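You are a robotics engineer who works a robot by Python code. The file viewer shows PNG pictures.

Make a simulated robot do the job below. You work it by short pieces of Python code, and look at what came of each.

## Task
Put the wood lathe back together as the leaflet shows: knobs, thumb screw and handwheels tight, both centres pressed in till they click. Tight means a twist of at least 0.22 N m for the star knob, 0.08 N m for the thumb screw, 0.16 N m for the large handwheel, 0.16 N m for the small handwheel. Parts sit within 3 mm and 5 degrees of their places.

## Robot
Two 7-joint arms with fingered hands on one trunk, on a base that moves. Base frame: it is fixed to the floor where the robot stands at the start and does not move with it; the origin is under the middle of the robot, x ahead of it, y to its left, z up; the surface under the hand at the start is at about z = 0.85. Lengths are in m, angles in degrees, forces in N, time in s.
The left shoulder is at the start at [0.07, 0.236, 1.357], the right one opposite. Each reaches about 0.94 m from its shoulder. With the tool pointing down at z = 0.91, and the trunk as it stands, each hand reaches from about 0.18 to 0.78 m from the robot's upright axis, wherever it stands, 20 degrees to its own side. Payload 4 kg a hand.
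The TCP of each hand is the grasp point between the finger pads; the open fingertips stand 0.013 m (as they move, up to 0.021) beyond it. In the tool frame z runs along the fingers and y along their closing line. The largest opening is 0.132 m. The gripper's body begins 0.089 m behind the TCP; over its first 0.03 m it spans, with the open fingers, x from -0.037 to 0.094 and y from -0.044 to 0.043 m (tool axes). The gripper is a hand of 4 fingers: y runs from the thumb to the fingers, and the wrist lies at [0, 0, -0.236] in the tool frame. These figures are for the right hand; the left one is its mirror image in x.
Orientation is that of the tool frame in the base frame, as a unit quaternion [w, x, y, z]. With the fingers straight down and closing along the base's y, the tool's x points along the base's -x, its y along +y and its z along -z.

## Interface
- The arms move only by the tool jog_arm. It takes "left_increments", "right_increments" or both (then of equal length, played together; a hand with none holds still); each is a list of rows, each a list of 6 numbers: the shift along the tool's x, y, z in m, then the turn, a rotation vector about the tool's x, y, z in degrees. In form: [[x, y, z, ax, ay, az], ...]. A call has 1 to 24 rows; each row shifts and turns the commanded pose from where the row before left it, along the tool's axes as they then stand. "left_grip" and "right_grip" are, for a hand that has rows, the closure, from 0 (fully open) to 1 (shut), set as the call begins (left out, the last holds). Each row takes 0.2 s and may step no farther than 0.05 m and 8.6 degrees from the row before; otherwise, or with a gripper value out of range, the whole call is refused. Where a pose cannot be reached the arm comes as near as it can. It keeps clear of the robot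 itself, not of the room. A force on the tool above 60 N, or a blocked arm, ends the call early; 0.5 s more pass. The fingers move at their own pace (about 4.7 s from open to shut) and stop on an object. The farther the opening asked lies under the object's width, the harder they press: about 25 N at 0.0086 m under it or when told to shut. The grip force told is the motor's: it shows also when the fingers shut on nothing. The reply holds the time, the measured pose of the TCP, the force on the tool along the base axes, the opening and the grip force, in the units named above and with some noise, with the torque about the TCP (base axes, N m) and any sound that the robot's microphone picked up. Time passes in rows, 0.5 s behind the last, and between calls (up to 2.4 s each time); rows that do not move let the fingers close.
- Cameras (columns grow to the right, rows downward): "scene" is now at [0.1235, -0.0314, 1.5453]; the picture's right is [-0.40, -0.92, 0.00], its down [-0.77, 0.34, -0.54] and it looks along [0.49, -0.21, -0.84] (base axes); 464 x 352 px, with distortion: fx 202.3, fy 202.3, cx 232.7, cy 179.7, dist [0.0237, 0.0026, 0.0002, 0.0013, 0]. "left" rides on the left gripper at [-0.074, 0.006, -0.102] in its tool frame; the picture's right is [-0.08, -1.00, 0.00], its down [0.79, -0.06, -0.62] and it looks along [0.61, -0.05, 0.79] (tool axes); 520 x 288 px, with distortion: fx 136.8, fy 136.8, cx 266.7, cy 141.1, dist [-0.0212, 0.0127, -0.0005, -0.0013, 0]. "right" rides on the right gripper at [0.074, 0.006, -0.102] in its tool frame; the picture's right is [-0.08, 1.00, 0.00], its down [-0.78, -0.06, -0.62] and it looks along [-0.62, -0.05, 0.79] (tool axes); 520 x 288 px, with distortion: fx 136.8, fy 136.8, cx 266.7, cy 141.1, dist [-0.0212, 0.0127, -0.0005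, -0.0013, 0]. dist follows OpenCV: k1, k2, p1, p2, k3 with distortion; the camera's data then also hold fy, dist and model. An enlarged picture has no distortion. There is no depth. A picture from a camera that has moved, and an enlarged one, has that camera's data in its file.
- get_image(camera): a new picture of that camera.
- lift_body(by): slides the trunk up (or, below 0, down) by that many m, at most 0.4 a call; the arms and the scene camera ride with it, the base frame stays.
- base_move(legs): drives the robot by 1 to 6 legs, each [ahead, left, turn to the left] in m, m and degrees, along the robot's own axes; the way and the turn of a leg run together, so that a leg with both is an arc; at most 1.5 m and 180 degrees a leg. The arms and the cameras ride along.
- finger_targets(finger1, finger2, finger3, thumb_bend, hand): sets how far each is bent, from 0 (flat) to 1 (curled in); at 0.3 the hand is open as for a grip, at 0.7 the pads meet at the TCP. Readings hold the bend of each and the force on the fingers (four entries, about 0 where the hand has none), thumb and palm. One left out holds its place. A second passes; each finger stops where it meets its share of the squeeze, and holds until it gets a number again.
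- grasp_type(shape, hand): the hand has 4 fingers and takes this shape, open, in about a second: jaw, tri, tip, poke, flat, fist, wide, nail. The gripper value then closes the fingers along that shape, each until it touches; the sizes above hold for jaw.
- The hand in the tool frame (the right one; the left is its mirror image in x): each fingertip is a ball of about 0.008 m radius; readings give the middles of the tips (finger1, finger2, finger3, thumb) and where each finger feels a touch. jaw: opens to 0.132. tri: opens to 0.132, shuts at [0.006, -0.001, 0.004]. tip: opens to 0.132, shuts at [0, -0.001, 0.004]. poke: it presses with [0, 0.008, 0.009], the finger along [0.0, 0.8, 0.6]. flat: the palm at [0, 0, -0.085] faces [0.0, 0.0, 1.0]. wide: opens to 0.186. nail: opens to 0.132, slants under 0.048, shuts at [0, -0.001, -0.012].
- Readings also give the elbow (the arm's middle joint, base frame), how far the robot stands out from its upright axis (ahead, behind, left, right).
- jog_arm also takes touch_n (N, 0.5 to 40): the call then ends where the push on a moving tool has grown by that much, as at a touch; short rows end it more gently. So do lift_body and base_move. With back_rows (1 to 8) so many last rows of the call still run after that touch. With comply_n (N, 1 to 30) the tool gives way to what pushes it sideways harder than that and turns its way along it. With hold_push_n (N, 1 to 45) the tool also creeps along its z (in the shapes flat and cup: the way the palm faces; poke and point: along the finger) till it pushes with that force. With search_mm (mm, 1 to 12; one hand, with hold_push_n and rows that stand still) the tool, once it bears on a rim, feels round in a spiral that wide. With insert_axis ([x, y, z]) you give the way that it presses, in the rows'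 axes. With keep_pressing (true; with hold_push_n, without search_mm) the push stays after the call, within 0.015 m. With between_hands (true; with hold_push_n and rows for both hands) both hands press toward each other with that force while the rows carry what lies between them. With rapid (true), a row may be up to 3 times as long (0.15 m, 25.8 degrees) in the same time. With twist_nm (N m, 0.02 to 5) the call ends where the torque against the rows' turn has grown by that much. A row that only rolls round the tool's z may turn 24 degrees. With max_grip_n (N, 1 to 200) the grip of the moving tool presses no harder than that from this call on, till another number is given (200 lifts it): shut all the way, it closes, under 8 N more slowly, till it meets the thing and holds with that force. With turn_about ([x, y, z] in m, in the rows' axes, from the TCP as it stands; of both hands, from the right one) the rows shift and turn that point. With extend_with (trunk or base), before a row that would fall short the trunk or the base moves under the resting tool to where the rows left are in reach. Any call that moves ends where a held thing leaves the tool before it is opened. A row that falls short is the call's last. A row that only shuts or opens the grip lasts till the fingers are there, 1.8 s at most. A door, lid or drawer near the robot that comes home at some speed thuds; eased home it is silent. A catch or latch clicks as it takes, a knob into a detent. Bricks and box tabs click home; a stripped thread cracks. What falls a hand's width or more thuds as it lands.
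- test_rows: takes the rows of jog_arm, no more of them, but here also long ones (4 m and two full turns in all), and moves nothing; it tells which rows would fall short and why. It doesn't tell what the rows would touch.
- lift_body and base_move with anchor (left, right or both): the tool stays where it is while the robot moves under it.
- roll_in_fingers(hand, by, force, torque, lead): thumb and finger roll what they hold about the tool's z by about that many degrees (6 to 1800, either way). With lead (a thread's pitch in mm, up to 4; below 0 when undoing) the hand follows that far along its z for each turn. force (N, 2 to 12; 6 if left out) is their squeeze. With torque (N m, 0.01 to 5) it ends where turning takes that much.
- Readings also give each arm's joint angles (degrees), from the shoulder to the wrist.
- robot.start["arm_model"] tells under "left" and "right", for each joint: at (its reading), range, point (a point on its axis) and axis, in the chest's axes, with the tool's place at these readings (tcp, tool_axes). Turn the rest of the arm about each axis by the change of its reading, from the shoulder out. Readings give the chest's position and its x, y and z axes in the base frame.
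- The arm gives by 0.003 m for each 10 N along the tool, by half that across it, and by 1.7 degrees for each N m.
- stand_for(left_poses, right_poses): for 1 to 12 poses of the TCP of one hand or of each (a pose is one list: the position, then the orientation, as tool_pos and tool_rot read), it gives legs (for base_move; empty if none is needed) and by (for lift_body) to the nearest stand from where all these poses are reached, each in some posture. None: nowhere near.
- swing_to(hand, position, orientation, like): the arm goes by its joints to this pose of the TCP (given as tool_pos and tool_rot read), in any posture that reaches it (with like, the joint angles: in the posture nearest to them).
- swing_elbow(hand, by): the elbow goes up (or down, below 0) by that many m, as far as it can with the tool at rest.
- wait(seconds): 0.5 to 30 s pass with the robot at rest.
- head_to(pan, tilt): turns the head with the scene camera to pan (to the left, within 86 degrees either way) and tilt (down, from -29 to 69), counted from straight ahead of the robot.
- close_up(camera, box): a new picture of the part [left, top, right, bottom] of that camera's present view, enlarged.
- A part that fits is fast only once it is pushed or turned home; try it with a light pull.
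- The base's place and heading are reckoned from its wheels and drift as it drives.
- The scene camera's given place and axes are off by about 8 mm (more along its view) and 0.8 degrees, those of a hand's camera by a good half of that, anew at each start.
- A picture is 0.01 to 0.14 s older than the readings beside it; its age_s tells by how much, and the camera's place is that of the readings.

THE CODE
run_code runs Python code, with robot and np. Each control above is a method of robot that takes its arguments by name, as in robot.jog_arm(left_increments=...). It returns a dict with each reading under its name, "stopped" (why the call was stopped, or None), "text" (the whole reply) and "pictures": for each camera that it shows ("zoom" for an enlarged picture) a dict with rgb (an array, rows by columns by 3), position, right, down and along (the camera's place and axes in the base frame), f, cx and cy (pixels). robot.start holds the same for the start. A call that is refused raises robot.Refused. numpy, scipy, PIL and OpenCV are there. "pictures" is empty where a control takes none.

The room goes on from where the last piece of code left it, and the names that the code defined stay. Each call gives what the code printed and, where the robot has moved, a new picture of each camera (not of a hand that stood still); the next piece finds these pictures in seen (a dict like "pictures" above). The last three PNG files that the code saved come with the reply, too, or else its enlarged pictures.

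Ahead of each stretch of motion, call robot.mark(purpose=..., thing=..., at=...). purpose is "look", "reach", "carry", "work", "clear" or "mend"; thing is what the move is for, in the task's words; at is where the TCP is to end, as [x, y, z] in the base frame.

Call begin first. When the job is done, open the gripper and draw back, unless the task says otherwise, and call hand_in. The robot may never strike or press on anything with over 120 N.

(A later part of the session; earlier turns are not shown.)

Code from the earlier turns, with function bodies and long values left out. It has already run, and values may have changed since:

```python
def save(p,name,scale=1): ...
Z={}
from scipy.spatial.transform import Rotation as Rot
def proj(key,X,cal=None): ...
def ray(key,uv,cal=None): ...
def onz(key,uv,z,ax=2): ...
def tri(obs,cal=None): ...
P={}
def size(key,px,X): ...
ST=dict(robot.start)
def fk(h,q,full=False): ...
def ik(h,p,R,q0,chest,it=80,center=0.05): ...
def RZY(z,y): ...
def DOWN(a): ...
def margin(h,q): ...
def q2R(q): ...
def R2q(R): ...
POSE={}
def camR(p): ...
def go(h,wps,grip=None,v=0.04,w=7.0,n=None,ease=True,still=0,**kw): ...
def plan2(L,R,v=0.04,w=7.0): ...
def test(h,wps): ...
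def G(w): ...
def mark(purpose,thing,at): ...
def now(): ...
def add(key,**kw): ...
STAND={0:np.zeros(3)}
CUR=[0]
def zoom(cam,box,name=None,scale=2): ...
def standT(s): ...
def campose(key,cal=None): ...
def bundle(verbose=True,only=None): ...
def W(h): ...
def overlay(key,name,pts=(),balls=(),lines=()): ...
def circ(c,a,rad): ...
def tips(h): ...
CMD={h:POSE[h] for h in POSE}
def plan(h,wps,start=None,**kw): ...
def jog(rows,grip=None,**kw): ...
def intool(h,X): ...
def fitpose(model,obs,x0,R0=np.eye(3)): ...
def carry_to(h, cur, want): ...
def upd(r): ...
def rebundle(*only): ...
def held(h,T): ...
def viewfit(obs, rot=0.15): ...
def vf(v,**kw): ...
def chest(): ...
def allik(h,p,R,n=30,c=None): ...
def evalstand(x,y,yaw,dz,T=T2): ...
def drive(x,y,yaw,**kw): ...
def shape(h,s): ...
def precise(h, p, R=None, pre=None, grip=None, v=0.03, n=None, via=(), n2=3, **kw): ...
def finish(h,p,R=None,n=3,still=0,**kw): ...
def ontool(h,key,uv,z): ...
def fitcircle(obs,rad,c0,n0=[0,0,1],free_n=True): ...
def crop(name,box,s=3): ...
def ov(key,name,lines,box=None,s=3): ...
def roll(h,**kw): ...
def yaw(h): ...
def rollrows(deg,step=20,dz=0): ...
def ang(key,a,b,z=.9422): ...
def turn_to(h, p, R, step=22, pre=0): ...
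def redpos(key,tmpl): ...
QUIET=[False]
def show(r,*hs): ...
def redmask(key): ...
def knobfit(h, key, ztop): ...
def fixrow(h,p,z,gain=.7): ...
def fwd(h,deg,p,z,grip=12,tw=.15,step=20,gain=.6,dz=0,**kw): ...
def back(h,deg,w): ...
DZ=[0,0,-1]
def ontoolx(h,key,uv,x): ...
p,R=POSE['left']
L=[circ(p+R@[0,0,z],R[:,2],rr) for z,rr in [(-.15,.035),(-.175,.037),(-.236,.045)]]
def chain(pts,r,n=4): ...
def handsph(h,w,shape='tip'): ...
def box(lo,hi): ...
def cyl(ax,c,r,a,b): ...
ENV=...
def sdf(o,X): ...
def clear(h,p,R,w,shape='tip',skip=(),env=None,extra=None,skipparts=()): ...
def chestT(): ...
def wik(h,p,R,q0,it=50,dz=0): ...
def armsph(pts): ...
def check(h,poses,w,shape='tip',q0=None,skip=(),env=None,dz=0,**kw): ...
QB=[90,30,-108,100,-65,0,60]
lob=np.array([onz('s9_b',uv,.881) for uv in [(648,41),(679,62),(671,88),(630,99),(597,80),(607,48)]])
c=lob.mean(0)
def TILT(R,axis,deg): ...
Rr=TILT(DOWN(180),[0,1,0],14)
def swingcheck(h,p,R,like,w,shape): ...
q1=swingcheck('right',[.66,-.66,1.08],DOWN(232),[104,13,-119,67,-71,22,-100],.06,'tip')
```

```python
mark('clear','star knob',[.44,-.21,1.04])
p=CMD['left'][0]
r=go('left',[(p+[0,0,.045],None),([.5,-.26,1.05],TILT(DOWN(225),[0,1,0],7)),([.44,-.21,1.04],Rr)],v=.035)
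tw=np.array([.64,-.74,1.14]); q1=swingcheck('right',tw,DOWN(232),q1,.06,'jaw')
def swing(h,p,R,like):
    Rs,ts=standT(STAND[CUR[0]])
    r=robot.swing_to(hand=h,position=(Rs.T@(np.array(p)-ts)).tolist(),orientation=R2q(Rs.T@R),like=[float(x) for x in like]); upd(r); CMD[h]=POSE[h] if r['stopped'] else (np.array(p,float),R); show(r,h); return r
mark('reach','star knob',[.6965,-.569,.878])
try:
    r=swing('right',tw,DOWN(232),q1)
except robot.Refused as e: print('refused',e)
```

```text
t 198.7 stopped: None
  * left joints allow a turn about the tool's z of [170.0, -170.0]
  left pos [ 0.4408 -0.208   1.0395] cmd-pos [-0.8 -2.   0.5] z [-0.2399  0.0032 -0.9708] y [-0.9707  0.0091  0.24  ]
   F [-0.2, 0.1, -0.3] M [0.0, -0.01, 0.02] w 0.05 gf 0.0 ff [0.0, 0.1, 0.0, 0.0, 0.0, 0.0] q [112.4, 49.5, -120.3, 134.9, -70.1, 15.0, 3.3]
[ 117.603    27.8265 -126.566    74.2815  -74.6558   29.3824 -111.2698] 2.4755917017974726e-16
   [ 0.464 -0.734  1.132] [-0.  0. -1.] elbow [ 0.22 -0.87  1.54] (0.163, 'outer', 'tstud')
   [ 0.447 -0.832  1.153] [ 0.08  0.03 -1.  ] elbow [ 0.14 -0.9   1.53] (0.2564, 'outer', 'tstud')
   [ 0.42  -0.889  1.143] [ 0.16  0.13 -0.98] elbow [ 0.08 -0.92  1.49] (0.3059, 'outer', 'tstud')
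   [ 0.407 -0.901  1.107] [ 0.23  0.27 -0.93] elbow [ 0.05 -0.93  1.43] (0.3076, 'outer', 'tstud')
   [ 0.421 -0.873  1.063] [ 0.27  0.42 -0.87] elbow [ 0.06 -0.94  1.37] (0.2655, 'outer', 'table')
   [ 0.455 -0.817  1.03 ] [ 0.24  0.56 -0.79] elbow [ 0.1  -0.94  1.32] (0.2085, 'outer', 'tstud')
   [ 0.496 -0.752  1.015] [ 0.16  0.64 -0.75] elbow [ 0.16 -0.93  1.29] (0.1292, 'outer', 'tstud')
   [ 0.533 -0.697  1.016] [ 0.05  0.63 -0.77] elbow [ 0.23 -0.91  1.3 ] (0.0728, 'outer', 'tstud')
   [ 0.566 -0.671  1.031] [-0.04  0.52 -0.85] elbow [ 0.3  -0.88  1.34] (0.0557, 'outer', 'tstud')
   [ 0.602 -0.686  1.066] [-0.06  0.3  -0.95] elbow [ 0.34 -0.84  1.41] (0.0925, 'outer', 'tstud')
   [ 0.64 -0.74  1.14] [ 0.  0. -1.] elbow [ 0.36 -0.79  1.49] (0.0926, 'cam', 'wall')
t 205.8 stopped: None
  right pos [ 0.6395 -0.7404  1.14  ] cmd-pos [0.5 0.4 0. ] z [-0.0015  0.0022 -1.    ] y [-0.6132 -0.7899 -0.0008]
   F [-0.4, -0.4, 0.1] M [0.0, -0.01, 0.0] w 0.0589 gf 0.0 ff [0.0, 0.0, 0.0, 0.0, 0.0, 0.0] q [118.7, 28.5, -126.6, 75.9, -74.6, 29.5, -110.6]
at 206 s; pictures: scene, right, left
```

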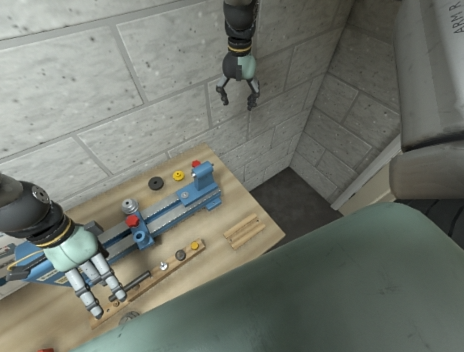

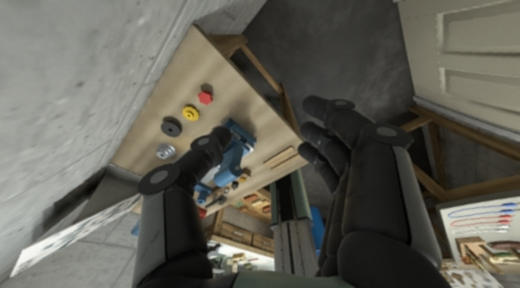

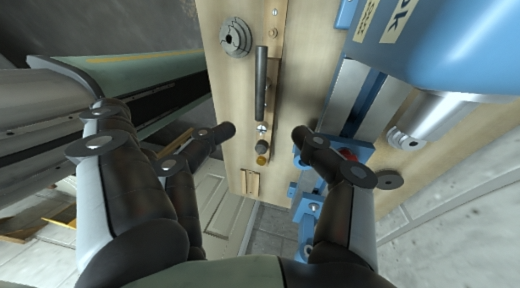

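```python
Z['r42_a']=zoom('right',[205,110,292,185],'c.png')
r=shape('right','tip')
Rw=DOWN(232); tw=np.array([.6965,-.569,.878])
r=go('right',[([.685,-.61,1.0],Rw),(tw+[0,0,.045],Rw)],grip=G(.05),n=14,still=1)
Z['r43_a']=zoom('right',[195,65,335,143],'a.png')
Z['l43_a']=zoom('left',[205,5,345,175],'b.png')
```

```text
t 206.7 stopped: None
  right pos [ 0.6395 -0.7403  1.14  ] cmd-pos [ 0.5  0.3 -0. ] z [-0.0018  0.0021 -1.    ] y [-0.6132 -0.79   -0.0006]
   F [-0.2, 0.0, 0.4] M [-0.01, -0.01, 0.02] w 0.1313 gf 0.0 ff [0.0, 0.0, 0.1, 0.0, 0.0, 0.1] q [118.6, 28.5, -126.6, 75.9, -74.6, 29.5, -110.6]
[[0.0228, 0.1011, -0.0104], [0.0003, 0.0726, 0.0054], [-0.0227, 0.0976, -0.0083], [0.0001, -0.0728, 0.0049]] [0.02, 0.31, 0.07, 0.32]
t 210.5 stopped: None
  * right joints allow a turn about the tool's z of [290.0, -90.0]
  right pos [ 0.6972 -0.5699  0.9219] cmd-pos [-0.7  0.9  1.1] z [ 0.0003  0.0015 -1.    ] y [-0.6113 -0.7914 -0.0014]
   F [-0.1, -0.1, -0.7] M [-0.01, 0.02, 0.0] w 0.0501 gf 0.2 ff [0.1, 0.0, 0.0, 0.0, 0.0, 0.1] q [91.5, 3.4, -125.7, 53.8, -60.6, 21.4, -98.4]
at 210 s; pictures: scene, right, c.png, a.png, b.png
```

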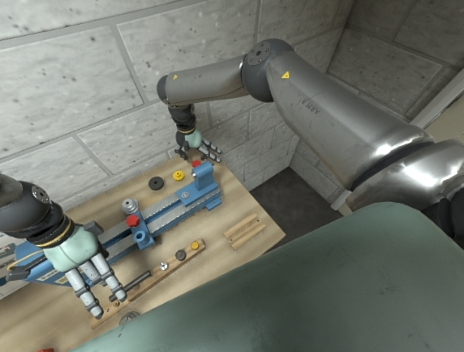

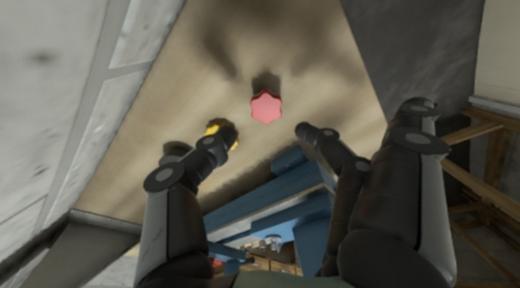

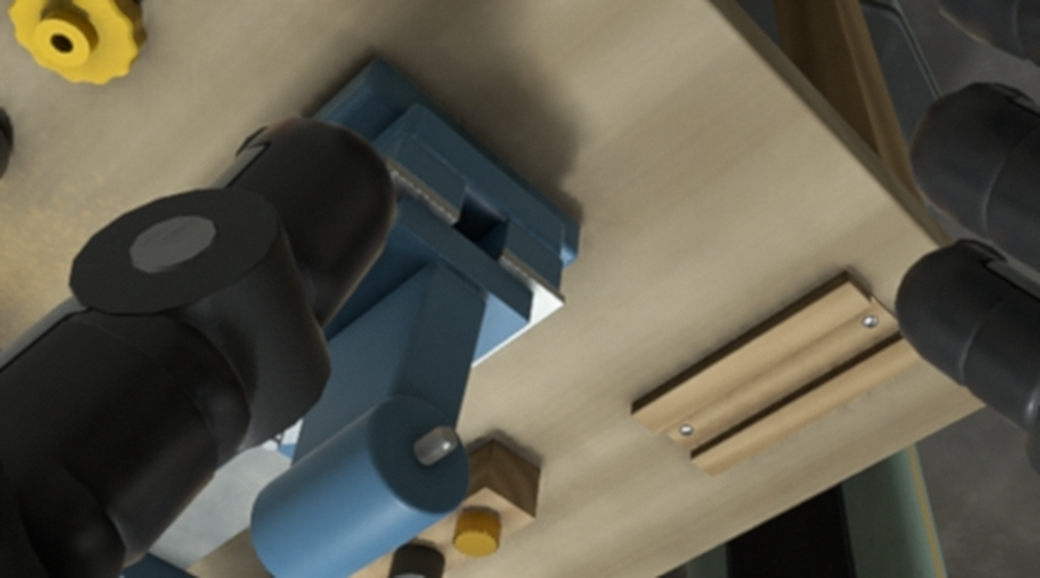

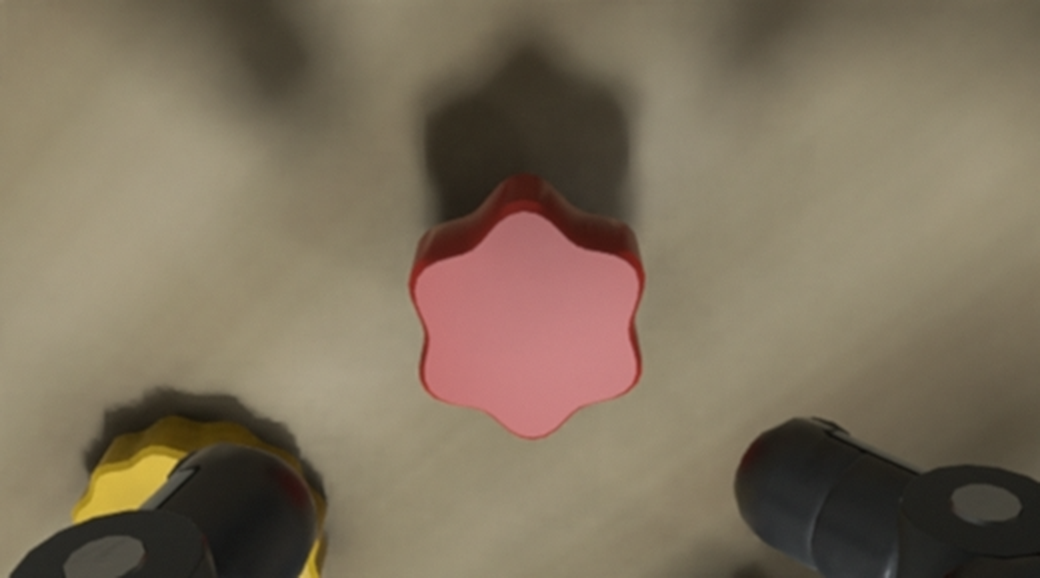

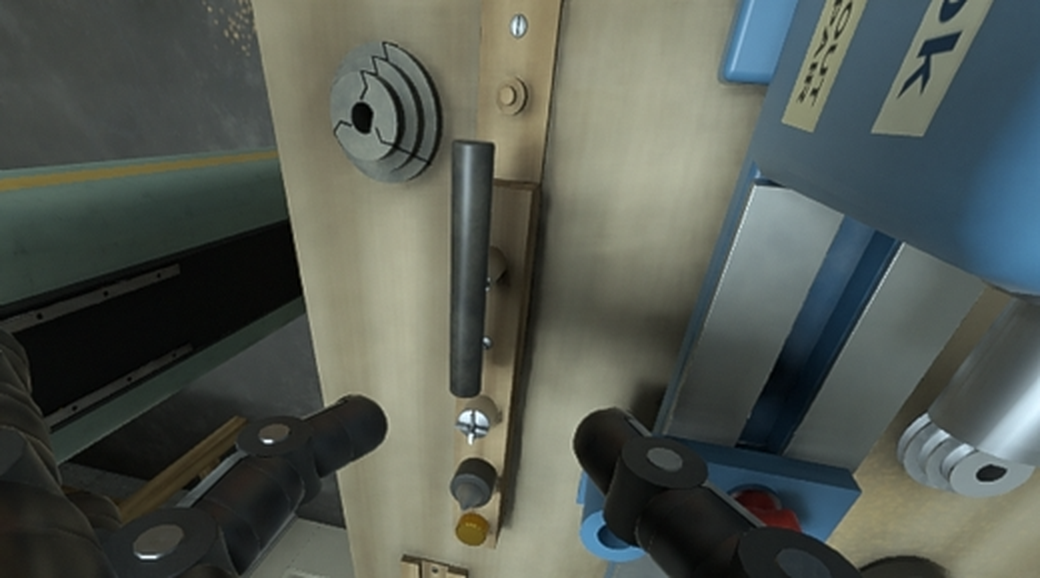

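```python
print('cracked now',onz('l43_a',(361,117),P['cracked'][2]),P['cracked'])
top43=[(524,211),(636,270),(630,385),(533,438),(431,392),(420,279)]
lob=np.array([onz('r43_a',uv,.8805) for uv in top43]); c=lob.mean(0); print(c,np.linalg.norm(lob-c,axis=1),np.degrees(np.arctan2(*(lob-c)[:,1::-1].T))%60)
tw=np.array([c[0],c[1],.878])
r=go('right',[(tw+[0,0,.012],DOWN(231))],grip=G(.046),v=.015)
r=finish('right',tw,n=3,still=1,touch_n=3)
print(intool('right',c))
Z['r44_a']=zoom('right',[205,95,325,162],'a.png')
```

```text
cracked now [ 0.3365 -0.146   0.8832] [ 0.3323 -0.14    0.8832]
[ 0.7005 -0.5734  0.8805] [0.0178 0.0177 0.0174 0.0176 0.0177 0.0174] [20.3183 20.8703 19.4515 20.2305 21.0859 19.9405]
t 211.5 stopped: None
  * right joints allow a turn about the tool's z of [310.0, -90.0]
  right pos [ 0.7001 -0.5738  0.8895] cmd-pos [0.4 0.4 0.5] z [ 0.0014 -0.003  -1.    ] y [-0.6315 -0.7754  0.0014]
   F [-0.5, 0.4, 0.8] M [0.03, 0.01, -0.02] w 0.0457 gf 0.0 ff [0.0, 0.0, 0.0, 0.1, 0.0, 0.0] q [87.4, 1.1, -127.7, 47.6, -58.5, 22.0, -99.0]
t 212.8 stopped: None
  * right joints allow a turn about the tool's z of [360.0, -80.0]
  right pos [ 0.7029 -0.5725  0.8783] cmd-pos [-2.  -0.4  0.2] z [ 0.0001 -0.0031 -1.    ] y [-0.6313 -0.7755  0.0023]
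   F [0.5, -0.1, -0.2] M [0.0, 0.02, 0.0] w 0.0457 gf 0.1 ff [0.0, 0.1, 0.0, 0.0, 0.0, 0.0] q [85.9, -0.1, -128.7, 45.0, -57.7, 22.6, -99.6]
[-0.0013  0.0022 -0.0022]
at 213 s; pictures: scene, right, a.png
```

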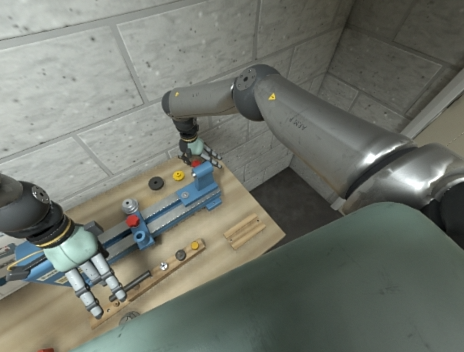

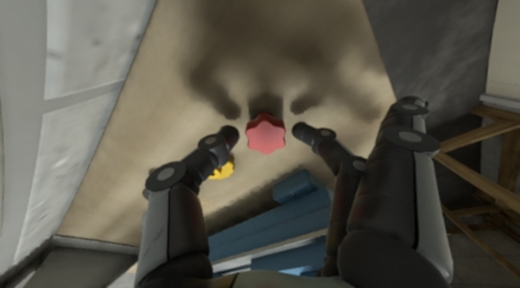

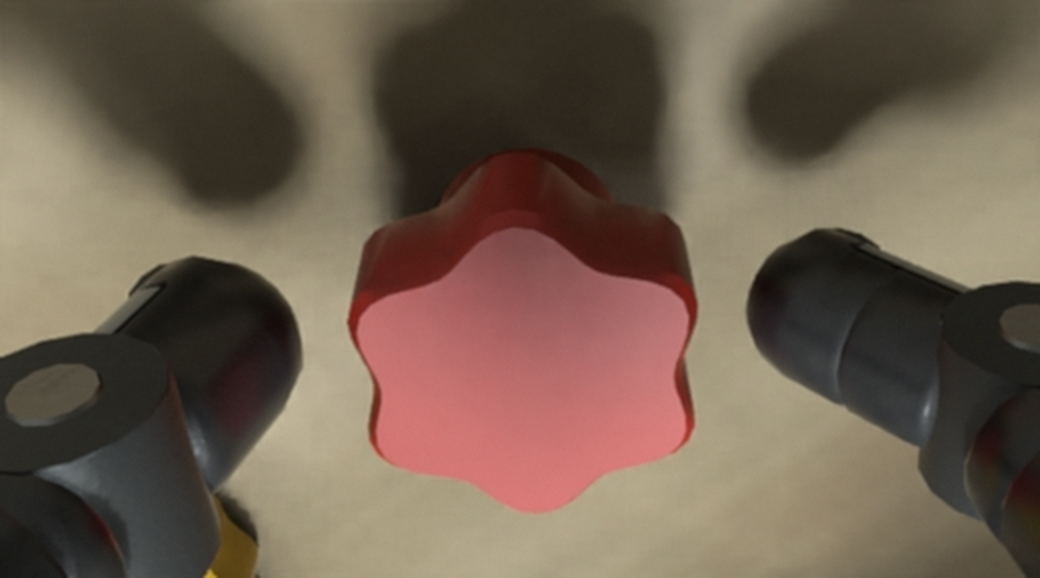

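```python
def knobtop(h,key,pts,rad=.01735):
    z=-.002
    for i in range(4):
        a=np.array([ontool(h,key,uv,z) for uv in pts]); rr=np.linalg.norm(a-a.mean(0),axis=1).mean(); z=-.095+(z+.095)*rad/rr
    return a.mean(0)
kt=knobtop('right','r44_a',[(523,228),(682,309),(676,447),(536,513),(391,460),(364,320)]); print(kt)
r=jog({'right':np.array([[kt[0]*.8,(kt[1]+.0007)*.8,0,0,0,0]]+[[0]*6]*3)},{'right':1.0},max_grip_n=11)
Z['r45_a']=zoom('right',[205,95,325,162],'a.png')
```

```text
[-0.0019  0.0002 -0.0023]
t 214.1 stopped: None
  * right_mean force [-0.08, 0.09, 0.54]
  * right_touch [None, [-0.0014, 0.0178, 0.0058], None, [0.0001, -0.0186, 0.0022]]
  * right joints allow a turn about the tool's z of [360.0, -90.0]
  right pos [ 0.701  -0.5731  0.8788] cmd-pos [-1.7  0.5 -0.3] z [-0.0017 -0.0039 -1.    ] y [-0.6296 -0.7769  0.0041]
   F [-0.1, -0.5, -0.2] M [-0.03, -0.02, 0.0] w 0.0309 gf 11.2 ff [0.0, 8.8, 0.0, 0.0, 9.1, 0.0] q [86.0, 0.2, -128.4, 45.8, -57.7, 22.1, -99.3]
at 214 s; pictures: scene, right, a.png
```

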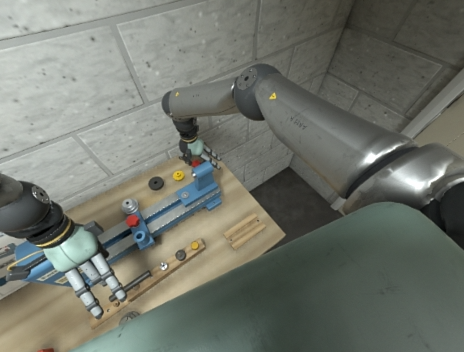

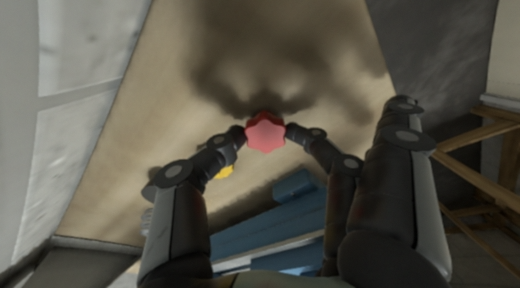

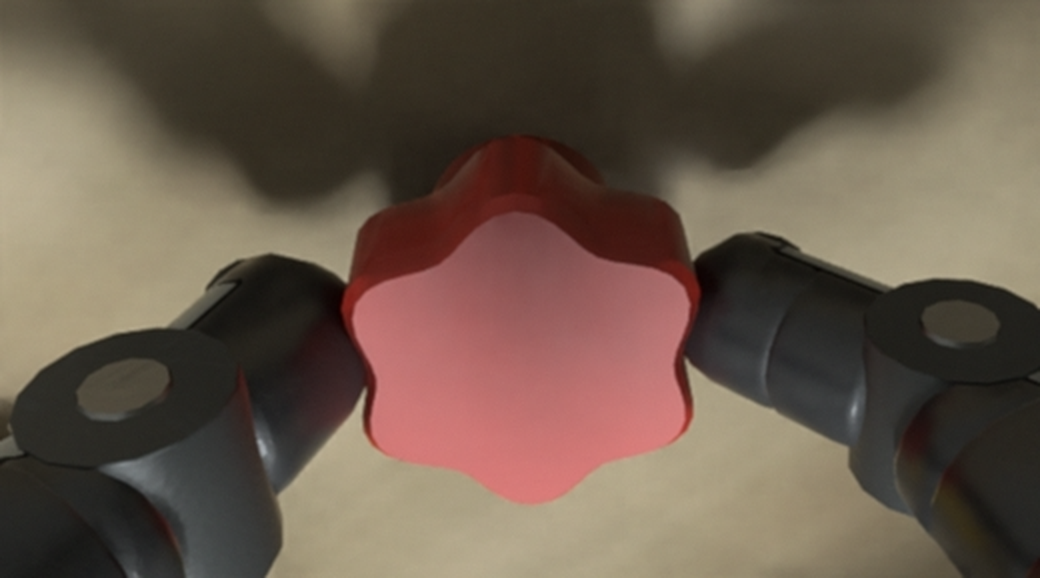

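```python
kt=knobtop('right','r45_a',[(520,211),(685,292),(674,437),(531,504),(386,455),(358,305)]); print(kt)
Rw=DOWN(203); tw=P['stud2']+[0,0,.016]-Rw@(kt+[0,0,.0305])
mark('carry','star knob',tw-[0,0,.023])
p=CMD['right'][0]
wps=[(p+[0,.003,.04],None),([.695,-.53,.98],DOWN(228)),([.66,-.43,1.035],DOWN(210)),([.585,-.42,1.03],Rw),(tw+[0,.004,.012],Rw),(tw,Rw)]
def pathclear(h,rows,w,shape='tip',skip=(),env=None,ikc=True):
    p,R=CMD[h]; out=[]; q=np.array(ST[h+'_joint angles'],float); mm=[]
    for row in rows:
        p=p+R@row[:3]; R=R@Rot.from_rotvec(np.radians(row[3:])).as_matrix(); ex=None
        if ikc: q,e,pts=wik(h,p,R,q,it=14); ex=armsph(pts); mm.append(int(margin(h,q)) if e<2e-3 else -1)
        out.append(clear(h,p,R,w,shape,skip,env,ex))
    print('clear',[int(o[0]*1000) for o in out],min(out),'\n margins',mm,q.round(0)); return min(out)[0]
del ENV['red2']
if pathclear('right',plan('right',wps,v=.03),.031)>.008:
    r=go('right',wps,v=.03,still=1)
    Z['r46_a']=zoom('right',[195,60,335,160],'a.png')
    Z['s46_a']=zoom('scene',[145,160,222,218],'b.png')
```

```text
[ 0.0008  0.0001 -0.0039]
clear [20, 34, 35, 36, 37, 18, 5, 8, 8, 2, 10, 25, 27, 23, 20] (0.0023, 'idle', 'quill') 
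 margins [20, 16, 14, 12, 12, 11, 11, 12, 12, 14, 15, 16, 17, 18, 17] [ 102.    9. -115.   97.  -66.    9.  -37.]
at 214 s; pictures: none, as the robot has not moved
```

```python
wps=[(p+[0,.003,.04],None),([.70,-.51,.975],DOWN(225)),([.675,-.405,1.02],DOWN(203)),([.585,-.41,1.025],DOWN(200)),(tw+[0,.004,.012],Rw),(tw,Rw)]
if pathclear('right',plan('right',wps,v=.03),.031)>.008:
    r=go('right',wps,v=.03,still=1)
    Z['r46_a']=zoom('right',[195,60,335,160],'a.png')
    Z['s46_a']=zoom('scene',[145,160,222,218],'b.png')
```

```text
clear [21, 34, 35, 30, 35, 29, 17, 28, 30, 26, 23, 31, 36, 29, 23, 20] (0.017, 'idle', 'barrel') 
 margins [20, 16, 14, 12, 12, 11, 11, 11, 11, 12, 13, 15, 16, 17, 18, 17] [ 102.    9. -115.   97.  -66.    9.  -37.]
t 217.7 stopped: None
  * right_touch [None, [-0.0014, 0.018, 0.0051], None, [-0.0002, -0.0178, 0.0042]]
  * right joints allow a turn about the tool's z of [210.0, -150.0]
  right pos [ 0.5525 -0.4547  1.0004] cmd-pos [ 1.5 -0.2  0. ] z [-0.0046 -0.0061 -1.    ] y [-0.9211 -0.3892  0.0066]
   F [0.0, -0.6, 0.1] M [0.01, -0.02, 0.01] w 0.0308 gf 4.9 ff [0.0, 5.0, 0.0, 0.0, 5.1, 0.0] q [100.0, 9.5, -111.2, 97.0, -69.7, 7.3, -37.8]
at 218 s; pictures: scene, right, a.png, b.png
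```

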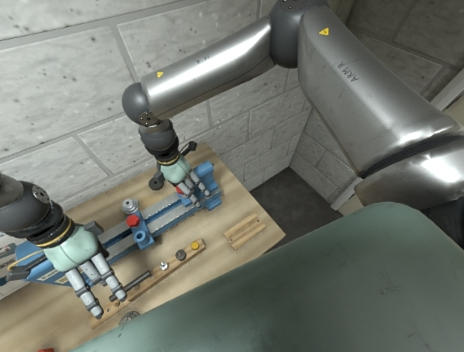

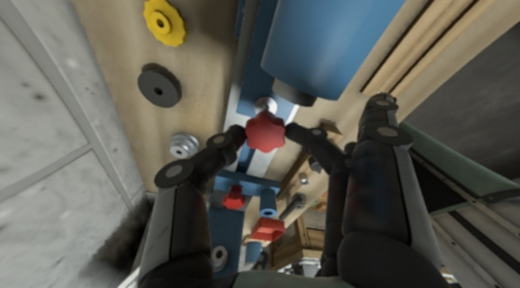

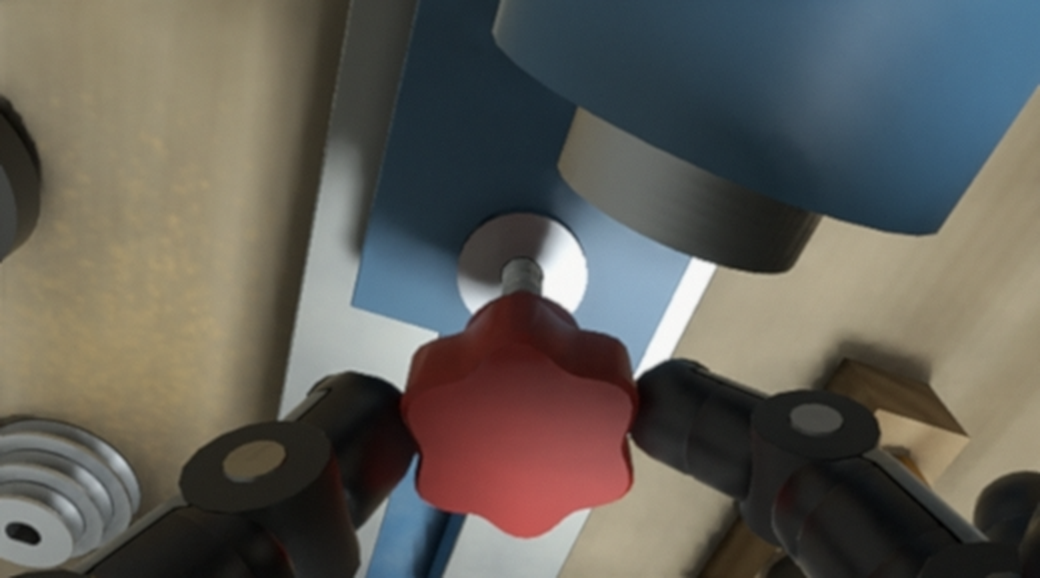

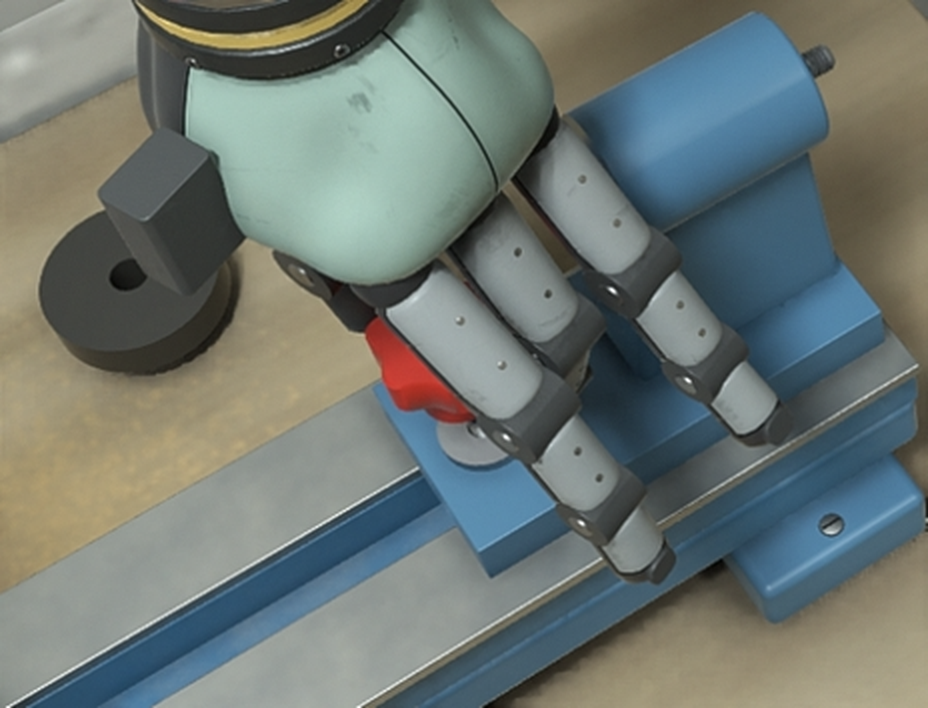

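```python
kt=knobtop('right','r46_a',[(521,350),(627,403),(620,494),(527,538),(431,502),(416,410)]); print(kt)
wc,_=fitcircle({'r46_a':[(458,275),(587,275),(523,212),(477,231),(568,230),(470,312),(575,312)]},.013,[.554,-.4556,.9462],free_n=False)
p,R=POSE['right']; st=onz('r46_a',(522,275),wc[2]); st2=onz('r46_a',(522,275),.9462); print(st,st2,p+R@(kt+[0,0,.0305]))
L=[circ(st,[0,0,1],rr) for rr in (.004,.013)]+[circ(p+R@(kt+[0,0,z]),R[:,2],rr) for z,rr in [(0,.0173),(.013,.0185),(.0305,.010)]]
ov('r46_a','a.png',L,(380,190,680,550),3); ov('s46_a','b.png',L,(330,260,600,500),3)
```

```text
[-0.002  -0.0001 -0.0003]
circle [ 0.5534 -0.4571  0.9484] [-0.     -0.0001  1.    ] res [-0.16 -0.21  0.19 -0.1   0.04  0.15  0.08]
[ 0.5537 -0.4575  0.9484] [ 0.5534 -0.4566  0.9462] [ 0.5516 -0.453   0.9702]
at 218 s; pictures: a.png, b.png
```

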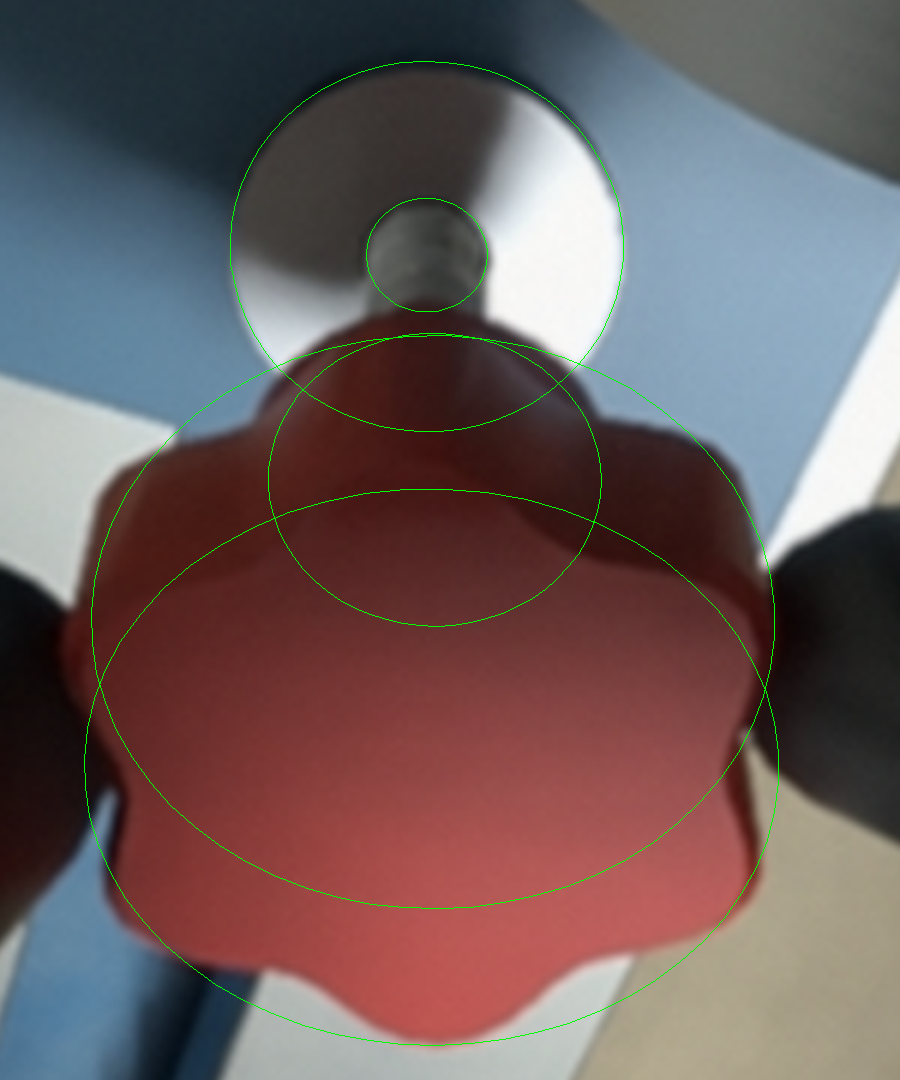

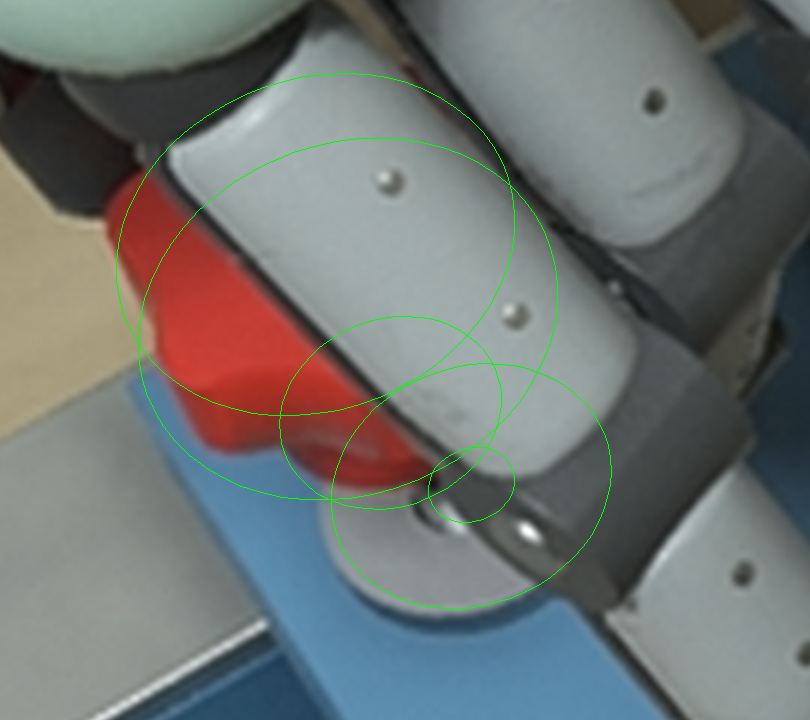

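```python
kb=ontool('right','r46_a',(522.5,341),.028); print(kb); d=(st+st2)/2-(p+R@kb); d[2]=0; print(d)
aim=POSE['right'][0]+d
r=finish('right',aim+[0,0,-.010],n=3)
e=aim-POSE['right'][0]; e[2]=0; print(e)
Z['r47_a']=zoom('right',[195,60,335,160],'c.png')
c=CMD['right'][0]+e*.6
r=go('right',[(c+[0,0,-.002],None),(c+[0,0,-.014],None)],v=.0015,ease=False,touch_n=2.5)
print('knob bottom',POSE['right'][0]+POSE['right'][1]@kb)
Z['r48_a']=zoom('right',[195,60,335,160],'a.png')
Z['s48_a']=zoom('scene',[145,160,222,218],'b.png')
```

```text
[ 0.0014 -0.0002  0.028 ]
[ 0.0005 -0.001   0.    ]
t 218.6 stopped: None
  * right_touch [None, [-0.0011, 0.0178, 0.005], None, [0.0003, -0.0176, 0.0042]]
  * right joints allow a turn about the tool's z of [210.0, -150.0]
  right pos [ 0.5538 -0.4557  0.9901] cmd-pos [ 0.7 -0.2  0.4] z [-0.0034 -0.006  -1.    ] y [-0.9212 -0.389   0.0055]
   F [0.5, 0.0, -0.8] M [-0.01, 0.0, 0.0] w 0.0308 gf 5.1 ff [0.0, 5.0, 0.0, 0.0, 5.1, 0.0] q [99.0, 9.4, -111.8, 96.3, -69.1, 6.6, -38.3]
[-0.0008 -0.      0.    ]
t 220.9 stopped: stopped in row 9 (right hand): the force on the tool changed by as much as was asked; the commanded pose now lies on the row's line, as far along as the tool got
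  * right_touch [None, [-0.0004, 0.0181, 0.0047], None, [0.0003, -0.0181, 0.0037]]
  * right joints allow a turn about the tool's z of [210.0, -150.0]
  * stopped in row 9 (right hand) the force on the tool changed by as much as was asked; the commanded pose now lies on the row's line, as far along as the tool got
  right pos [ 0.5542 -0.4572  0.9804] cmd-pos [0. 0. 0.] z [-0.0032 -0.0048 -1.    ] y [-0.9216 -0.3881  0.0048]
   F [0.8, -1.7, -0.2] M [0.01, -0.03, 0.01] w 0.0308 gf 6.5 ff [0.0, 6.2, 0.1, 0.0, 6.2, 0.0] q [98.0, 9.2, -112.4, 95.7, -68.5, 5.7, -38.7]
knob bottom [ 0.5548 -0.4585  0.9524]
at 221 s; pictures: scene, right, c.png, a.png, b.png
```

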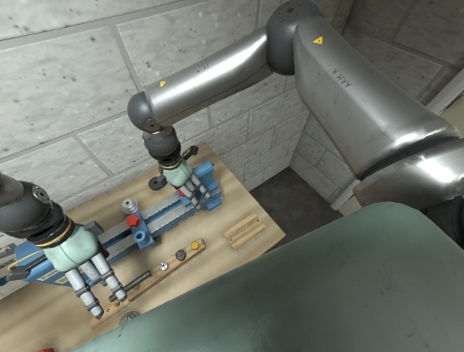

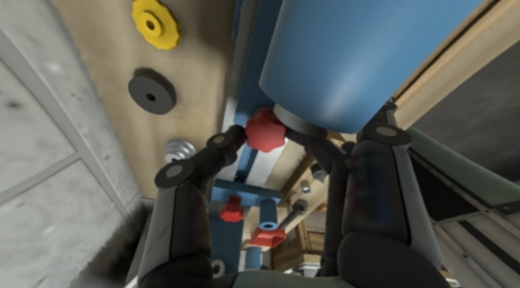

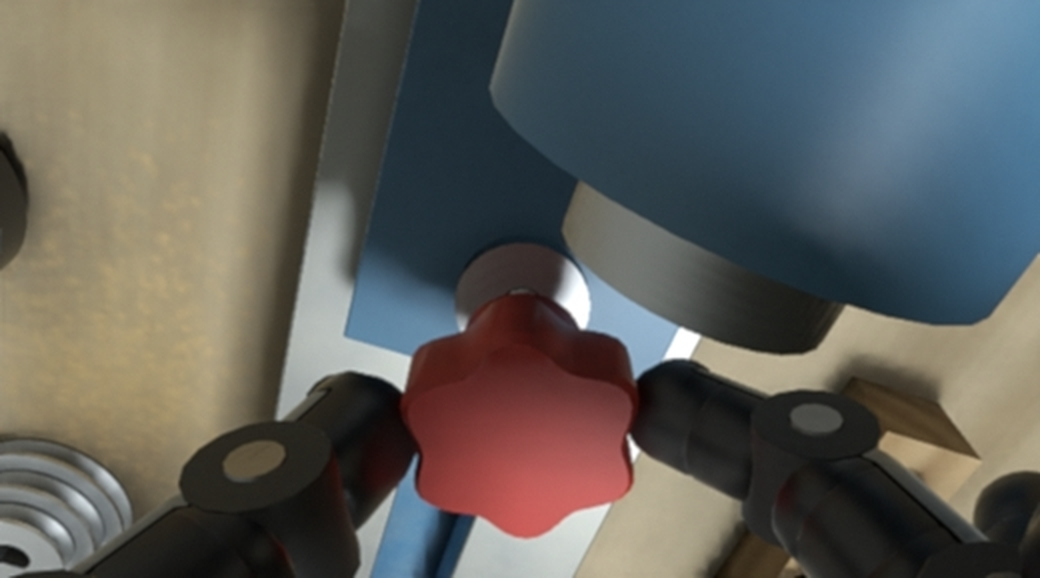

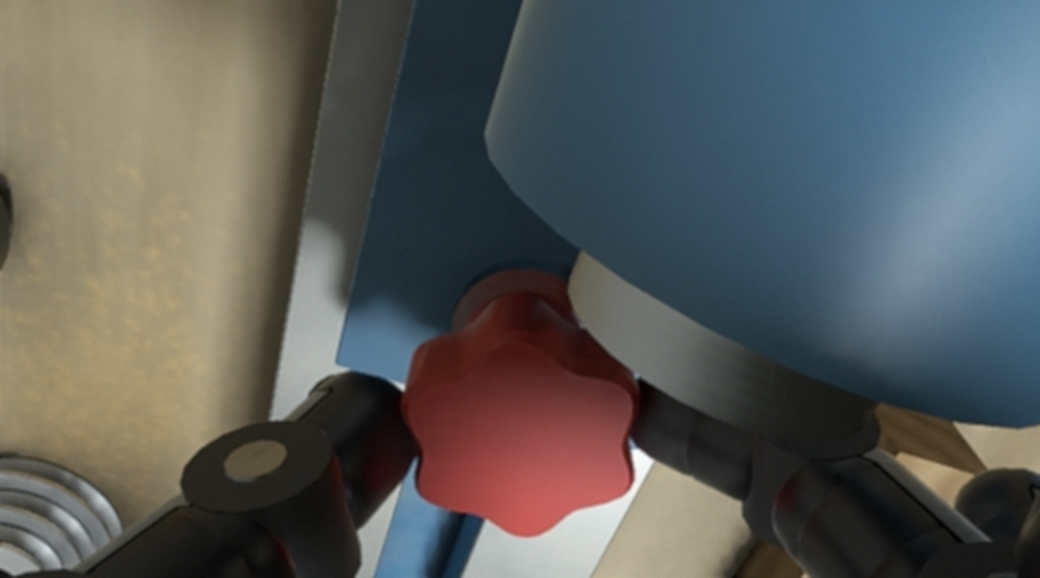

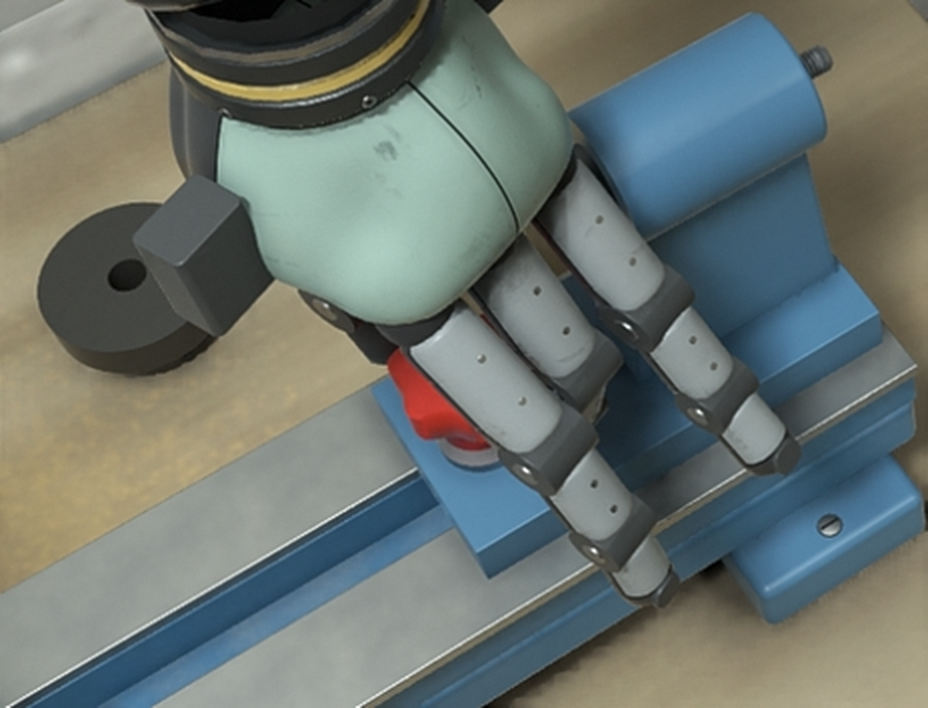

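```python
mark('work','star knob',POSE['right'][0]-[0,0,.006])
QUIET[0]=True
ax2=POSE['right'][0].copy(); ax2[2]=.9775
r=jog({'right':np.vstack([np.zeros((2,6)),rollrows(67,14)])},{'right':1.0},max_grip_n=12,hold_push_n=3,twist_nm=.15)
total=67
for i in range(5):
    if r['stopped']: break
    r=back('right',206-yaw('right'),.045)
    if r['stopped']: break
    if i in (0,4): Z['r49_%d'%i]=zoom('right',[205,95,325,162],'ab'[i>0]+'.png')
    r=fwd('right',70,ax2,DZ,gain=.5,step=18,**({'hold_push_n':2.5} if i<2 else {})); total+=70; ax2[2]-=.0002
Z['s49_a']=zoom('scene',[145,160,222,218],'c.png')
```

```text
t 222.7  [ 0.5534 -0.4569  0.9784] yaw 136 F [-0.4, -2.4, 2.6] M [-0.03, -0.01, 0.0] w 0.032 []
t 225.2  [ 0.5537 -0.456   0.9772] yaw 206 F [0.0, 0.0, 0.7] M [0.02, 0.01, -0.01] w 0.046 []
t 227.1  [ 0.554  -0.4557  0.9771] yaw 136 F [1.4, 0.4, 3.2] M [0.03, 0.0, 0.02] w 0.031 []
t 229.4  [ 0.5529 -0.4573  0.9759] yaw 206 F [0.6, -0.2, 0.9] M [0.02, 0.02, -0.02] w 0.0458 []
t 231.3  [ 0.5549 -0.4561  0.975 ] yaw 136 F [1.6, 0.3, 4.8] M [-0.01, 0.01, 0.02] w 0.0311 []
t 234.2  [ 0.5534 -0.4565  0.9734] yaw 206 F [-0.5, 0.0, -0.2] M [0.0, -0.03, -0.01] w 0.0448 []
t 236.1  [ 0.5545 -0.4571  0.9747] yaw 136 F [-2.7, -0.5, -0.5] M [0.0, 0.02, 0.03] w 0.0302 []
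t 238.6  [ 0.5553 -0.4567  0.9755] yaw 207 F [0.6, -0.5, 0.2] M [0.01, 0.02, -0.01] w 0.0453 []
t 240.5  [ 0.5539 -0.4559  0.9753] yaw 136 F [-0.4, 1.9, -0.7] M [0.02, 0.0, 0.03] w 0.0308 []
t 242.9  [ 0.5545 -0.4562  0.9756] yaw 206 F [0.9, 0.8, 0.5] M [0.03, -0.01, -0.01] w 0.0463 []
t 244.8  [ 0.5537 -0.4571  0.9779] yaw 136 F [0.0, 0.4, 0.5] M [0.06, 0.05, 0.05] w 0.0309 []
at 245 s; pictures: scene, right, a.png, b.png, c.png
```

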